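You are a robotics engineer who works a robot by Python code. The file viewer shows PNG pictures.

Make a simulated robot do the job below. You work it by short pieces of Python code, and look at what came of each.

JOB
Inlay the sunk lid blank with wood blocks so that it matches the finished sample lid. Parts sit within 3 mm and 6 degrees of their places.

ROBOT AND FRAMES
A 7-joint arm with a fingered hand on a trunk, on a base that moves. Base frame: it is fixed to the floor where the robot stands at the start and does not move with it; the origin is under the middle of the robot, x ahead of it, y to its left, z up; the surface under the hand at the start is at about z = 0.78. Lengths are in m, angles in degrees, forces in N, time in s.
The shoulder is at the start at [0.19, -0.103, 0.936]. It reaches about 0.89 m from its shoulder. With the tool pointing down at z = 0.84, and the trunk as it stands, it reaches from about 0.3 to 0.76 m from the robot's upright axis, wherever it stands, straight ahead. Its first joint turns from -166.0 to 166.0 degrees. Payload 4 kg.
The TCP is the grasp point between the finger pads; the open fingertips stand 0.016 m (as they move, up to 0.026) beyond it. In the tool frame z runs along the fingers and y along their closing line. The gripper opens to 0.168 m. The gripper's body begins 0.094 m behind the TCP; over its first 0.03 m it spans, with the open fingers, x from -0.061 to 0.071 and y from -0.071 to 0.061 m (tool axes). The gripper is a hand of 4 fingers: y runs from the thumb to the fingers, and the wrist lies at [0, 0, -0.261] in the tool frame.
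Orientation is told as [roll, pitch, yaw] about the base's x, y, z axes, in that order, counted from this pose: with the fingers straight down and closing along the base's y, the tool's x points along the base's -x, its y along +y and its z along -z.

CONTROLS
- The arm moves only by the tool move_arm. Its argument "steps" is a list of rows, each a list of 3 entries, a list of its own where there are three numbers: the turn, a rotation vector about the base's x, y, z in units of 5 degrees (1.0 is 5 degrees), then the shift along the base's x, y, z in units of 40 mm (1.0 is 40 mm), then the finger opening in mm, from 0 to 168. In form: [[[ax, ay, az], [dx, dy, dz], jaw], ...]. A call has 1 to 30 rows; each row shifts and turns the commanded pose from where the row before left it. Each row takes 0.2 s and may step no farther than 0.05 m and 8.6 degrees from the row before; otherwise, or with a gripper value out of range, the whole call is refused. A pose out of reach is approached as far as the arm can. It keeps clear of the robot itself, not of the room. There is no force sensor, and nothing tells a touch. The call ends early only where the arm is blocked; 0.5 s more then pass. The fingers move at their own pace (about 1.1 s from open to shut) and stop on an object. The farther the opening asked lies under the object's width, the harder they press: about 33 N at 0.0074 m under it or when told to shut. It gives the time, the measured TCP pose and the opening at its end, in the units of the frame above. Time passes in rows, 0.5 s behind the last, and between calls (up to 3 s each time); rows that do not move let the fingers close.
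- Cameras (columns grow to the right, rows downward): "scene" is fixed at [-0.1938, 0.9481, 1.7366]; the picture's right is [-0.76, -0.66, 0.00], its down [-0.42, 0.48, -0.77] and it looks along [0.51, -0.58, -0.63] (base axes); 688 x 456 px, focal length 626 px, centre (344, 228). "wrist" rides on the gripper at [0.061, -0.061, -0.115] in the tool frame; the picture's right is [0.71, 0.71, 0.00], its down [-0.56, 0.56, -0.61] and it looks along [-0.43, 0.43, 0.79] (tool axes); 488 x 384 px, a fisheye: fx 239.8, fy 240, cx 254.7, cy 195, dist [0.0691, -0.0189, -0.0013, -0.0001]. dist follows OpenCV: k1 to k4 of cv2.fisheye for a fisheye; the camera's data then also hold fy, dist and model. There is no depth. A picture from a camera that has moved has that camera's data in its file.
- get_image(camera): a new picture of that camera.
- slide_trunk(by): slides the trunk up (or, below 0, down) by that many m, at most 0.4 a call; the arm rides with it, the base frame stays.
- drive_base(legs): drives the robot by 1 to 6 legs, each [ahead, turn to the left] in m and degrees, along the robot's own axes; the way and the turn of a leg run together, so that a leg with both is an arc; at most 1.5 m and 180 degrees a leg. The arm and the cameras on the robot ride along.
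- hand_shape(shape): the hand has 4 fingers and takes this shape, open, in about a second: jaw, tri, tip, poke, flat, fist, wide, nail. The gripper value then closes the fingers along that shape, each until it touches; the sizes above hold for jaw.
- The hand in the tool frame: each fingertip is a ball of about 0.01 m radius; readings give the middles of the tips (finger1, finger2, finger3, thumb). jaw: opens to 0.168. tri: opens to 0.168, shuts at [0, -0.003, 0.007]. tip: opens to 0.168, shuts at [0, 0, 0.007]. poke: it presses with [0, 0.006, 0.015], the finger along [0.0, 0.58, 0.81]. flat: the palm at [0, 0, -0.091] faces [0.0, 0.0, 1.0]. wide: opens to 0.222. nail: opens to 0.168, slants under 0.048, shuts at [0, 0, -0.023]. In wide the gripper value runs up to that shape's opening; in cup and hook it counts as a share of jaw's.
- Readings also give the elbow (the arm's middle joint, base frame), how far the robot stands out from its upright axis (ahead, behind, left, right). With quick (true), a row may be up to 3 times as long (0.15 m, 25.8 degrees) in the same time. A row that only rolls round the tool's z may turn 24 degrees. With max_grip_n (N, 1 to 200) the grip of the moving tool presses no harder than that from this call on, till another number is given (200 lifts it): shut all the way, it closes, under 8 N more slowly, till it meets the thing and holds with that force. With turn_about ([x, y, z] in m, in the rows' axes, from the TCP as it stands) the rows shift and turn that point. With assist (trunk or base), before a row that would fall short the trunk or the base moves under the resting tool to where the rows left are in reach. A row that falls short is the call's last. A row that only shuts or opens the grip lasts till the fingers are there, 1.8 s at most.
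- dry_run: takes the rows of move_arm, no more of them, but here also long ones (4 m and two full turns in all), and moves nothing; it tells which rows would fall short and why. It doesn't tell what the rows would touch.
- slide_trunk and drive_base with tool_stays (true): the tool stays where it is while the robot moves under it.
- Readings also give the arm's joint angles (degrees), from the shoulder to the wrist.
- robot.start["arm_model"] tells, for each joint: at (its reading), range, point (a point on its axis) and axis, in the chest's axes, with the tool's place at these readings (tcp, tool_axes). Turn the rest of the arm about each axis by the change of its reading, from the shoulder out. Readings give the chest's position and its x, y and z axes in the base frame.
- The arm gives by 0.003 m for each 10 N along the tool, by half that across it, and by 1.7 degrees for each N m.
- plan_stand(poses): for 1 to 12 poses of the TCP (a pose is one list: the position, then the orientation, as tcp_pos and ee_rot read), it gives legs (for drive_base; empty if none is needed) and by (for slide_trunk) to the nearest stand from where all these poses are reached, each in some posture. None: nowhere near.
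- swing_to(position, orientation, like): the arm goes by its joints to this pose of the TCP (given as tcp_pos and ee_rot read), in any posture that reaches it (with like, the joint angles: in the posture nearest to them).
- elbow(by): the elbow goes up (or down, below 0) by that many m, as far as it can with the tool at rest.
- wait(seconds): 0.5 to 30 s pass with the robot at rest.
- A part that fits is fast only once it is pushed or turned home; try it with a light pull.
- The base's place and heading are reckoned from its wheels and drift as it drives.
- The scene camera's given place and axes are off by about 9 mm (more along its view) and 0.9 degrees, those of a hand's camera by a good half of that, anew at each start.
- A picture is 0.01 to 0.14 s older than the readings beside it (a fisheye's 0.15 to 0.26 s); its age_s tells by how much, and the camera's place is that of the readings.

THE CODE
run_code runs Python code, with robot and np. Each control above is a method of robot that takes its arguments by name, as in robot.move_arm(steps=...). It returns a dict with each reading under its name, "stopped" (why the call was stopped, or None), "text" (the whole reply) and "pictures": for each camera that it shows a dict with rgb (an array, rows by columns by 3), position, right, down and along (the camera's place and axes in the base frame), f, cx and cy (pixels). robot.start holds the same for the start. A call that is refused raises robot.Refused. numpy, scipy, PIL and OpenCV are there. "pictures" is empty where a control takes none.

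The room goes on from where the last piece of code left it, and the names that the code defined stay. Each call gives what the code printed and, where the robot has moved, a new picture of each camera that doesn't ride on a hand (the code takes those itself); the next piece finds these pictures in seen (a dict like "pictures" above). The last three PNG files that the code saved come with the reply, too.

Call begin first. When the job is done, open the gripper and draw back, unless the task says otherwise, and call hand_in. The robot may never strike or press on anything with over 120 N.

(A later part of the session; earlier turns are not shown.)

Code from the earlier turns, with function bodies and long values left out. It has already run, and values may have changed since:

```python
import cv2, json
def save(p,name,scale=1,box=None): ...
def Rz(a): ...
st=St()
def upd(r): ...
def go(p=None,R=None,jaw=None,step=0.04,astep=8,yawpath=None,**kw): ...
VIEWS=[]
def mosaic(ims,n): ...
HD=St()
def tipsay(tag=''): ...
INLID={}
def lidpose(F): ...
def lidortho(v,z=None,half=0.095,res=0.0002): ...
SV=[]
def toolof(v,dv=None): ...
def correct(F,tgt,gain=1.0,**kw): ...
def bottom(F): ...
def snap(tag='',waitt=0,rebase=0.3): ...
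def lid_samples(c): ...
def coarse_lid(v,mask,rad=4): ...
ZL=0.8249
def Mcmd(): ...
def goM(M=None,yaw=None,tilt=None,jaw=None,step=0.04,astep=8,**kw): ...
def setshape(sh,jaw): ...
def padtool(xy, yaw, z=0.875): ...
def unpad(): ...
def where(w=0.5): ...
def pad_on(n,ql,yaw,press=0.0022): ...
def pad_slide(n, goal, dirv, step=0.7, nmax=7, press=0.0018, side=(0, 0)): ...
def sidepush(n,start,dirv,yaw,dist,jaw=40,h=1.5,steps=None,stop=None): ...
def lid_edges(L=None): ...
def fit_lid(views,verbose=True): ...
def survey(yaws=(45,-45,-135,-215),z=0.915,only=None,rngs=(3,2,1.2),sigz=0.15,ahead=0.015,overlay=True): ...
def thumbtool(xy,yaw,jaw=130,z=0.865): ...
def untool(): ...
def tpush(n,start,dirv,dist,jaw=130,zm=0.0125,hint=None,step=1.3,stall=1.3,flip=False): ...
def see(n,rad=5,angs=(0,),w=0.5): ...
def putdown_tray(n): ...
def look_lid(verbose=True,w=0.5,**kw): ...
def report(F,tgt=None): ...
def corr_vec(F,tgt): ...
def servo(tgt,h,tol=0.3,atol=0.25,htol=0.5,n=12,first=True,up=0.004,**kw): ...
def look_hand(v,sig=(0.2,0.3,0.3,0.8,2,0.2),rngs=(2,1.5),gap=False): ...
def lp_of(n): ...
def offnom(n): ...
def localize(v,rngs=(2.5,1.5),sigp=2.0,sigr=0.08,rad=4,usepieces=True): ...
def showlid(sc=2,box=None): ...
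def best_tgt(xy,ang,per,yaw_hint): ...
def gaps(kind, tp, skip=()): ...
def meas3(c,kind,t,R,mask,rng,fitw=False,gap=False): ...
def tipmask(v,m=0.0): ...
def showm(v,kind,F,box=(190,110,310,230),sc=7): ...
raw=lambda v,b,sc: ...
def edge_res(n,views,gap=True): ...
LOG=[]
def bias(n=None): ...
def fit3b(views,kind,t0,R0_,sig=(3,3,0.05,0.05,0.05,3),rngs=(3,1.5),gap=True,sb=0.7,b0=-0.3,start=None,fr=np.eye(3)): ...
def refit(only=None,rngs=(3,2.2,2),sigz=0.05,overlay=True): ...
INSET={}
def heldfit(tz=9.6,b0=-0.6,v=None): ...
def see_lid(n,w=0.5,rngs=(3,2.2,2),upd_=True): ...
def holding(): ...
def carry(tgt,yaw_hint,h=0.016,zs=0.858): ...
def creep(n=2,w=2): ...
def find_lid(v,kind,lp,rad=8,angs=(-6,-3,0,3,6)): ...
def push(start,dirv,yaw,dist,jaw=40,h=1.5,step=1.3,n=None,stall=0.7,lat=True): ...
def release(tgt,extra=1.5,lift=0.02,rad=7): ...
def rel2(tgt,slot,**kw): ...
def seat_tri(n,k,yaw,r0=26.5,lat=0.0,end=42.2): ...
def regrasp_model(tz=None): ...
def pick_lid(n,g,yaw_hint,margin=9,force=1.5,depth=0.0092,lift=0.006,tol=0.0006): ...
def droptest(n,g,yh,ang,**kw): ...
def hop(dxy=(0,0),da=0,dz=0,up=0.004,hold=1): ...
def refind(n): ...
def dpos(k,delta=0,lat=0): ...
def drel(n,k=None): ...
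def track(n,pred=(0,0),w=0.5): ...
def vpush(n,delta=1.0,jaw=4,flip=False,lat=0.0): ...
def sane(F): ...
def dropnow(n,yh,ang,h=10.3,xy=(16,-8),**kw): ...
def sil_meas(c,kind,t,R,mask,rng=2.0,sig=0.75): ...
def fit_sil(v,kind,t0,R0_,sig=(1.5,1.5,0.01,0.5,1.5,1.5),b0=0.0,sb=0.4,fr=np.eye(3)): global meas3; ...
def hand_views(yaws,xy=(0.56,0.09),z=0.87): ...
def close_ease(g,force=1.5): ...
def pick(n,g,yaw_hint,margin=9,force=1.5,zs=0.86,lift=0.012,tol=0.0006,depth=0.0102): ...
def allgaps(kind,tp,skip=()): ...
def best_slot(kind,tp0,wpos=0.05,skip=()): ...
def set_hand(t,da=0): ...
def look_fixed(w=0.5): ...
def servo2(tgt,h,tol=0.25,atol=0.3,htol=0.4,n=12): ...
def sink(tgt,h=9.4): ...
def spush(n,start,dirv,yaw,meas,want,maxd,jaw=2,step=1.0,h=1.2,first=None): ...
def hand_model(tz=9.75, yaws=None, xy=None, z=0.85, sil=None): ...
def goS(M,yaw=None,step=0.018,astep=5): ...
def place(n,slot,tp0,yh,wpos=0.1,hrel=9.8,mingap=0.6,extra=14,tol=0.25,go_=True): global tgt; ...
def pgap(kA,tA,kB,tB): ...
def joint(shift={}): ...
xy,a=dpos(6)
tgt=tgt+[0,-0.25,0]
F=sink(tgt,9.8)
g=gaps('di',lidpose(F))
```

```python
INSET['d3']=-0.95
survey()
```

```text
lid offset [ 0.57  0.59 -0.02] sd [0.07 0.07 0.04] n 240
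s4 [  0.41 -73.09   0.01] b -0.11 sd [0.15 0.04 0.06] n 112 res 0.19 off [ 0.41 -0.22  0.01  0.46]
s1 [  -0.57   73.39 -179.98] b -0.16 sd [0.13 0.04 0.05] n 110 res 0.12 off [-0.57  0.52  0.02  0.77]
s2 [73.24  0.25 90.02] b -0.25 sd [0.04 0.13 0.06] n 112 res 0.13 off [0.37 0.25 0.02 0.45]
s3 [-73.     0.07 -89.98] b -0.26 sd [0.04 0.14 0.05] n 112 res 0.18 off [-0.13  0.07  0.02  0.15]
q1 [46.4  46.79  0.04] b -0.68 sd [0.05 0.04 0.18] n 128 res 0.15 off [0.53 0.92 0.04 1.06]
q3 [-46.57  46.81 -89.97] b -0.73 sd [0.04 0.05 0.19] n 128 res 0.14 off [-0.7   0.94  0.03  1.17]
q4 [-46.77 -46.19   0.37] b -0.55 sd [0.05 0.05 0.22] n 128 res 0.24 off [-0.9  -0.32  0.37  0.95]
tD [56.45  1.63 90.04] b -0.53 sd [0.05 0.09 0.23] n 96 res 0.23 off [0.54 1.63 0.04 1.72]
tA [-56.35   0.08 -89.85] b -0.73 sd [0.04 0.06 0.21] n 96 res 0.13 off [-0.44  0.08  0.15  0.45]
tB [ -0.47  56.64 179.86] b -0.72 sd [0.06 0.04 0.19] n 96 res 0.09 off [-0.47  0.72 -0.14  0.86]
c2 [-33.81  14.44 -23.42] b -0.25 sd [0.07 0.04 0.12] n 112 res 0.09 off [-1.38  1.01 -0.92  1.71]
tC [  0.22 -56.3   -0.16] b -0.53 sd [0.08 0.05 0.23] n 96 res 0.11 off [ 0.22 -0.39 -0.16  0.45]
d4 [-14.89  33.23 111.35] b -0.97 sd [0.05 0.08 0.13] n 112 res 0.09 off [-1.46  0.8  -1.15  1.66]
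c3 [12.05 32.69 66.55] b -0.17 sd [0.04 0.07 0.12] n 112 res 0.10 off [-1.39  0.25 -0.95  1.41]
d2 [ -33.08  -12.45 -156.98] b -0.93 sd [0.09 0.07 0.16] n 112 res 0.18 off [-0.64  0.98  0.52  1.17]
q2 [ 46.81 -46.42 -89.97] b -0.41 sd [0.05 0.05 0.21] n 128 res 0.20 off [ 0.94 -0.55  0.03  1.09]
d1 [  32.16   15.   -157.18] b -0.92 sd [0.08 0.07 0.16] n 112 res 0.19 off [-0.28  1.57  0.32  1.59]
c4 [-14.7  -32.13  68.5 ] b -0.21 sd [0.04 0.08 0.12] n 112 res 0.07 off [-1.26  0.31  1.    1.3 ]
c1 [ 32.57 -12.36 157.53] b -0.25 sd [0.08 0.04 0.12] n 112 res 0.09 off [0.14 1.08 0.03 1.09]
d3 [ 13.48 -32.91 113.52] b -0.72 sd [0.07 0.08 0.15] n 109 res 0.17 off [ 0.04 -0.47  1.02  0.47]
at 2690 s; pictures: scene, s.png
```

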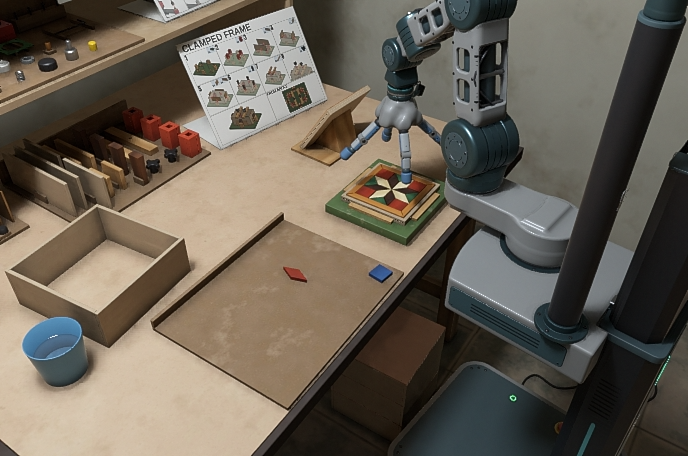

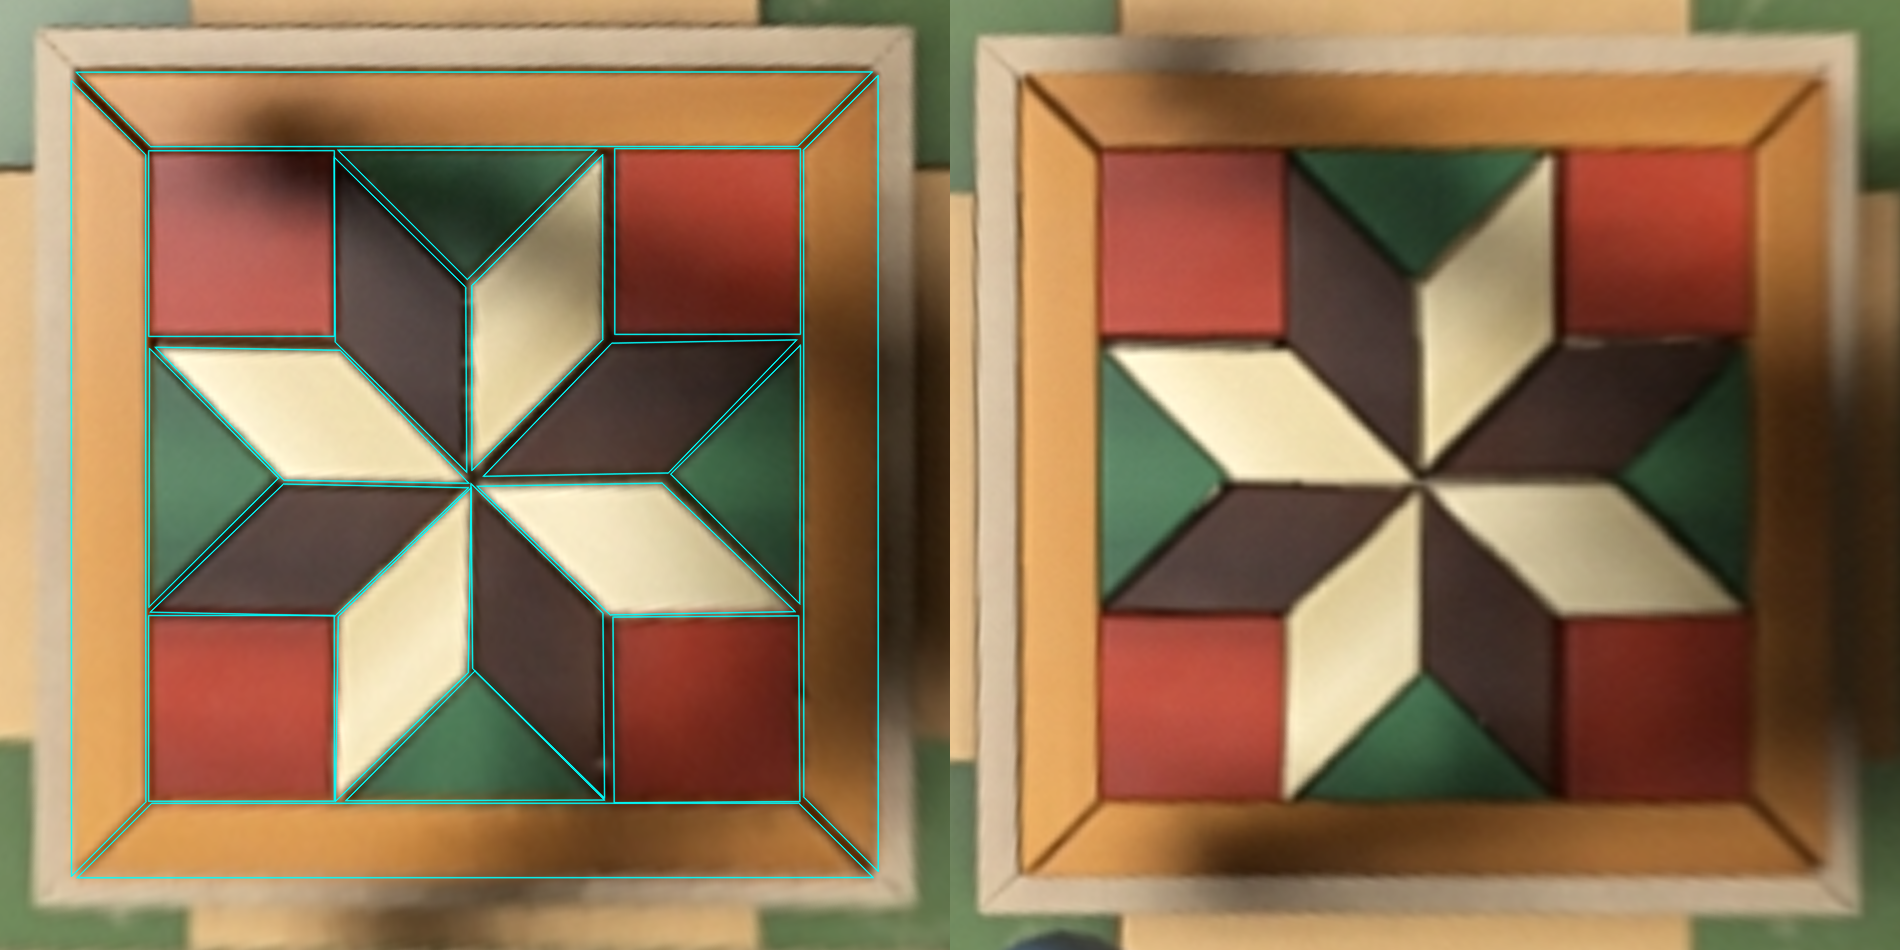

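```python
for n,(k,po) in INLID.items():
    F=fit3b(SV,k,np.r_[po[:2],ZL],Rz(po[2]),sig=(3,3,3,4,4,3),rngs=(3,2.2,2),b0=INSET[n],sb=0.3)
    print(n,'dz %.2f'%F['x'][2],'tilt',np.round(F['x'][3:5],1),'sd',np.round(F['sd'][2:5],2),'res %.2f n %d'%(F['res'],F['n']))
save(mosaic([lidortho(v) for v in SV[2:]],2),'s.png')
from collections import Counter
print([ (i,v['tag']) for i,v in enumerate(VIEWS[:40])])
import glob; print(glob.glob('*.png'))
```

```text
s4 dz -0.42 tilt [-2.6 -0.2] sd [0.11 0.94 0.17] res 0.12 n 112
s1 dz 0.30 tilt [1.1 0.2] sd [0.11 0.99 0.17] res 0.10 n 110
s2 dz 0.16 tilt [ 0.2 -1.4] sd [0.11 0.17 0.94] res 0.14 n 112
s3 dz -0.15 tilt [-0.4  2.1] sd [0.11 0.17 0.94] res 0.16 n 112
q1 dz 0.31 tilt [-0.3 -0.6] sd [0.1  0.37 0.37] res 0.14 n 128
q3 dz 0.19 tilt [-0.3  1.2] sd [0.1  0.38 0.38] res 0.11 n 128
q4 dz 0.10 tilt [-1.5  0.7] sd [0.11 0.43 0.43] res 0.22 n 128
tD dz 0.40 tilt [-1.   0.5] sd [0.13 0.62 0.87] res 0.20 n 96
tA dz -0.07 tilt [-0.6  1.2] sd [0.11 0.48 0.73] res 0.11 n 96
tB dz 0.13 tilt [-0.1  0.1] sd [0.1  0.7  0.47] res 0.09 n 96
c2 dz -0.27 tilt [-1.8  0.4] sd [0.09 0.57 0.31] res 0.07 n 112
tC dz -0.18 tilt [-0.7  0.5] sd [0.12 0.83 0.56] res 0.12 n 96
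d4 dz -0.10 tilt [0.1 0.2] sd [0.1  0.4  0.59] res 0.09 n 112
c3 dz -0.02 tilt [-0.3 -1. ] sd [0.09 0.34 0.59] res 0.08 n 112
d2 dz 0.04 tilt [-1.8 -0.5] sd [0.12 0.71 0.48] res 0.15 n 112
q2 dz 0.19 tilt [-1.  -0.3] sd [0.1  0.38 0.4 ] res 0.18 n 128
d1 dz -0.08 tilt [-1.8 -1. ] sd [0.12 0.76 0.48] res 0.16 n 112
c4 dz -0.09 tilt [-0.7 -0.4] sd [0.09 0.34 0.62] res 0.09 n 112
c1 dz 0.02 tilt [-0.9  0.1] sd [0.09 0.6  0.33] res 0.08 n 112
d3 dz 0.28 tilt [-0.2 -0.1] sd [0.11 0.43 0.7 ] res 0.15 n 109
[(0, 'lid0'), (1, 'lid1'), (2, 'sample0'), (3, 'sample1'), (4, 'tray0'), (5, 'tray0'), (6, 'tray1'), (7, 'tray2'), (8, 'tray3'), (9, 'tray4'), (10, 'tray5'), (11, 'tray6'), (12, 'tray7'), (13, 'tray8'), (14, 'tray9'), (15, 'lid0'), (16, 'lid1'), (17, 'lid2'), (18, 'lid3'), (19, 'lid4'), (20, 'lid5'), (21, 'nail80'), (22, 'nail60'), (23, 'nail48'), (24, 'nail37'), (25, 'nail26'), (26, 'nail15'), (27, 'nail0'), (28, 'tip48'), (29, 'tip26'), (30, 'tip12'), (31, 'tri48'), (32, 'tri26'), (33, 'tri12'), (34, 'touch'), (35, 'touch'), (36, 'touch'), (37, 'touch'), (38, 'touch'), (39, 'touch')]
['a.png', 'c.png', 's.png', 'b.png']
at 2690 s; pictures: s.png
```

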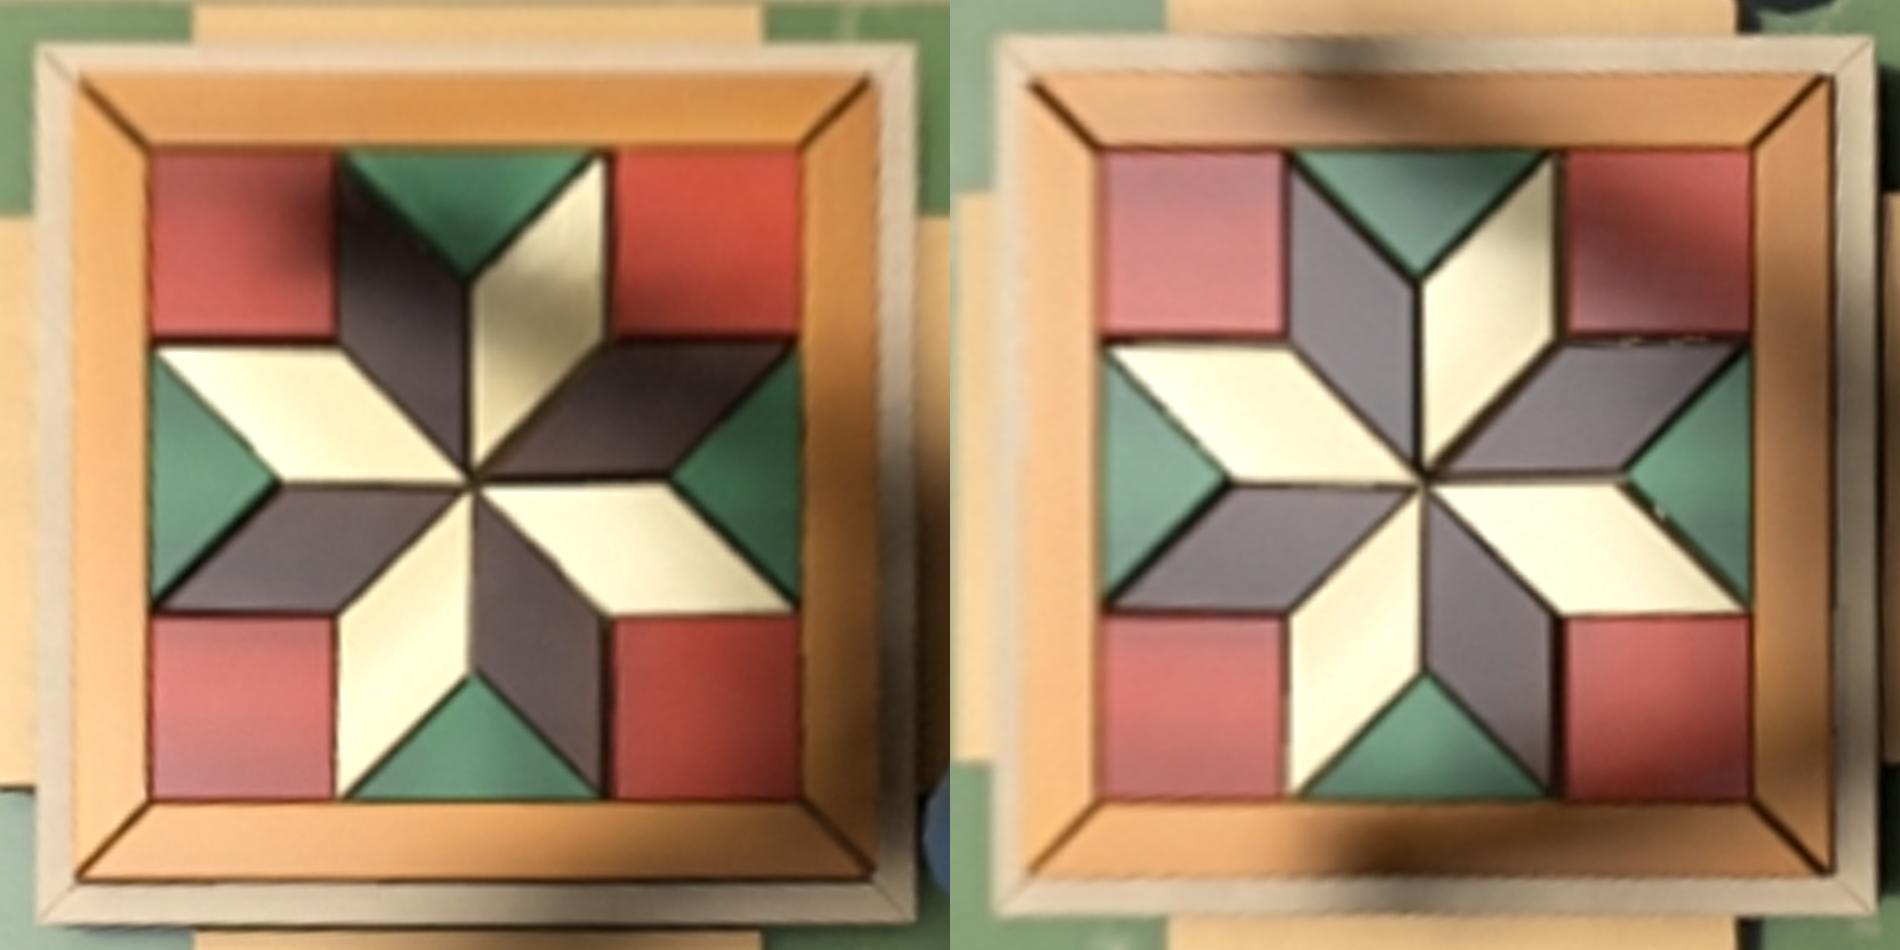

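```python
ims=[cv2.resize(np.array(v['rgb']),None,fx=2,fy=2,interpolation=cv2.INTER_CUBIC) for v in (VIEWS[2],VIEWS[3],SV[0],SV[2])]
save(mosaic(ims,2),'a.png')
```

```text
at 2690 s; pictures: a.png
```

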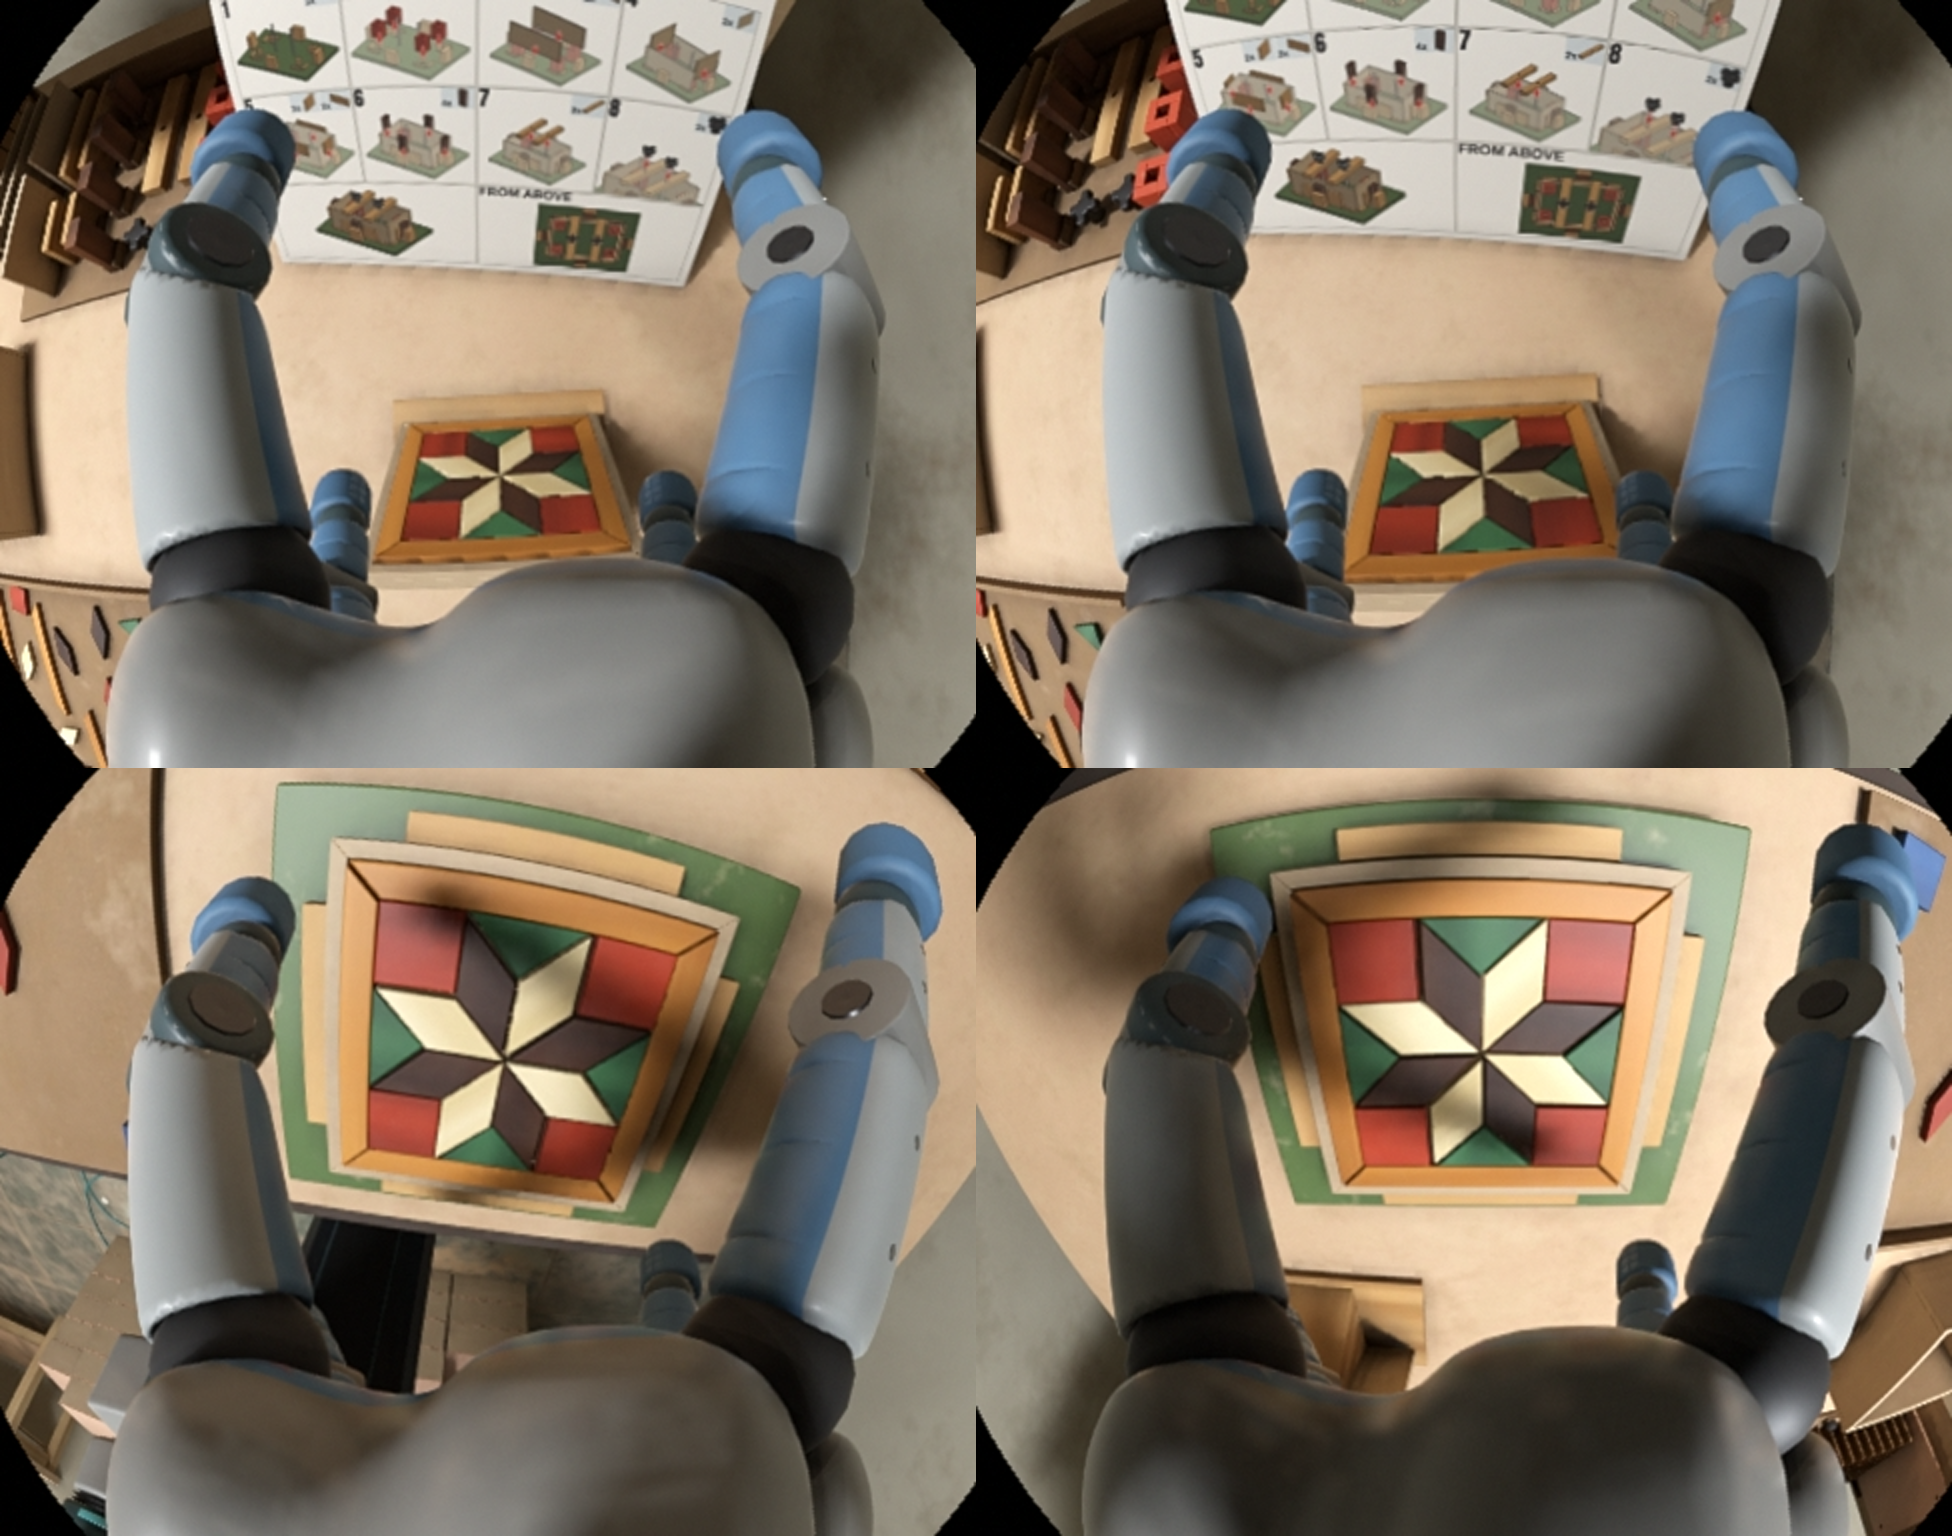

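```python
M=Mcmd(); goM([M[0],M[1],1.02],step=0.02); goM([0.53,0.0,1.02],0,0,jaw=168); upd(robot.wait(seconds=2))
print(st.r['tcp_pos'],st.r['gripper_width'])
a=np.array(robot.start['pictures']['scene']['rgb']); b=np.array(robot.get_image(camera='scene')['pictures']['scene']['rgb'])
d=np.abs(cv2.GaussianBlur(a,(3,3),0).astype(int)-cv2.GaussianBlur(b,(3,3),0).astype(int)).clip(0,85).astype(np.uint8)*3
w=np.array(robot.get_image(camera='wrist')['pictures']['wrist']['rgb'])
save(mosaic([cv2.resize(x,None,fx=1.4,fy=1.4,interpolation=cv2.INTER_CUBIC) for x in (a,b,d,cv2.resize(w,(688,456)))],2),'a.png')
```

```text
[0.5302, 0.0002, 1.0278] 0.168
at 2696 s; pictures: scene, a.png
```

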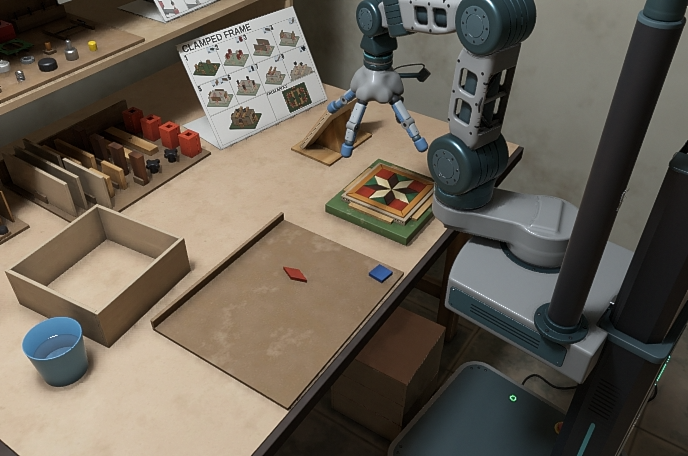

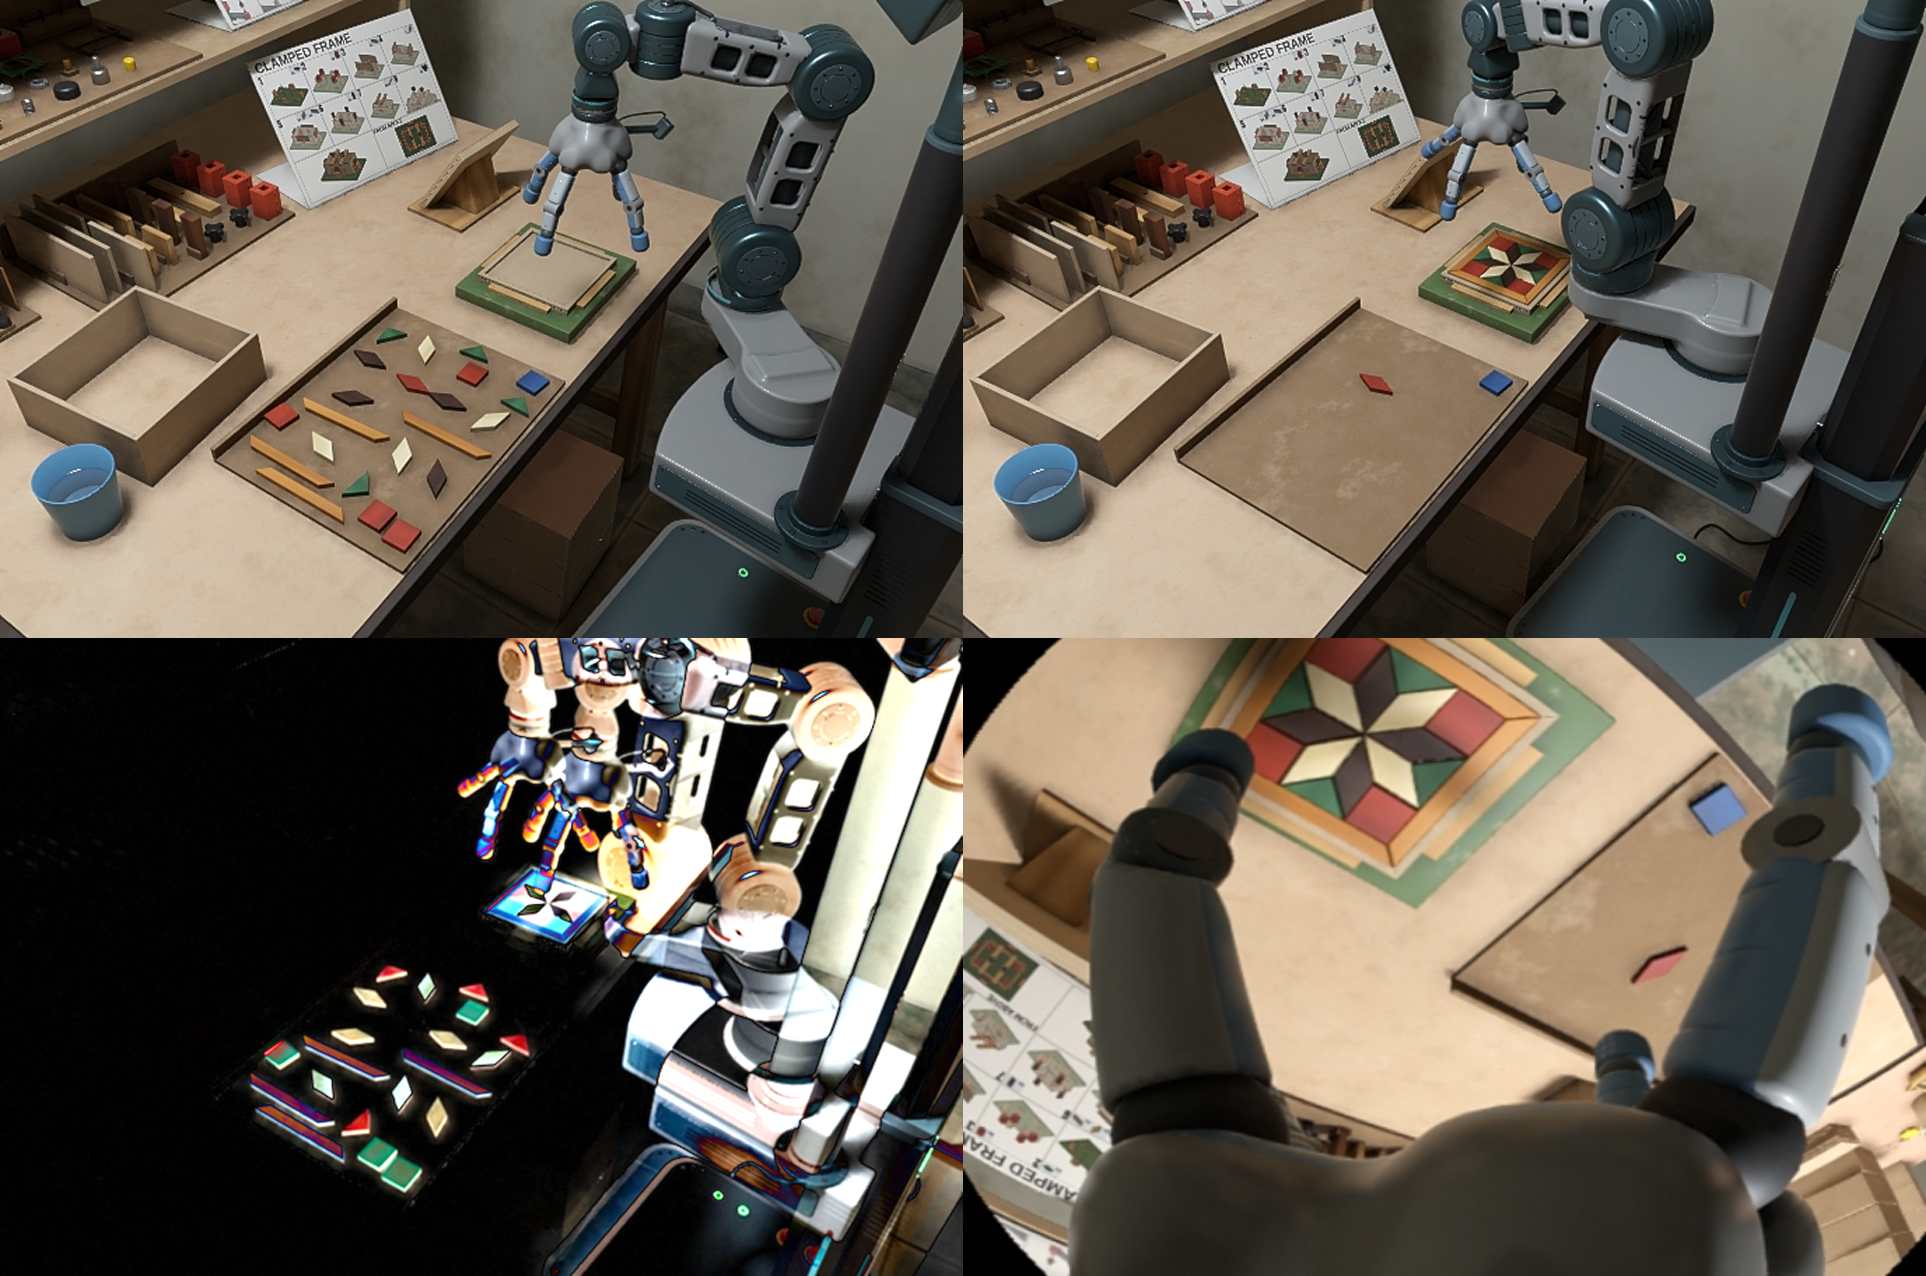

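Request:
hand_in()

```text
Handed in.
```

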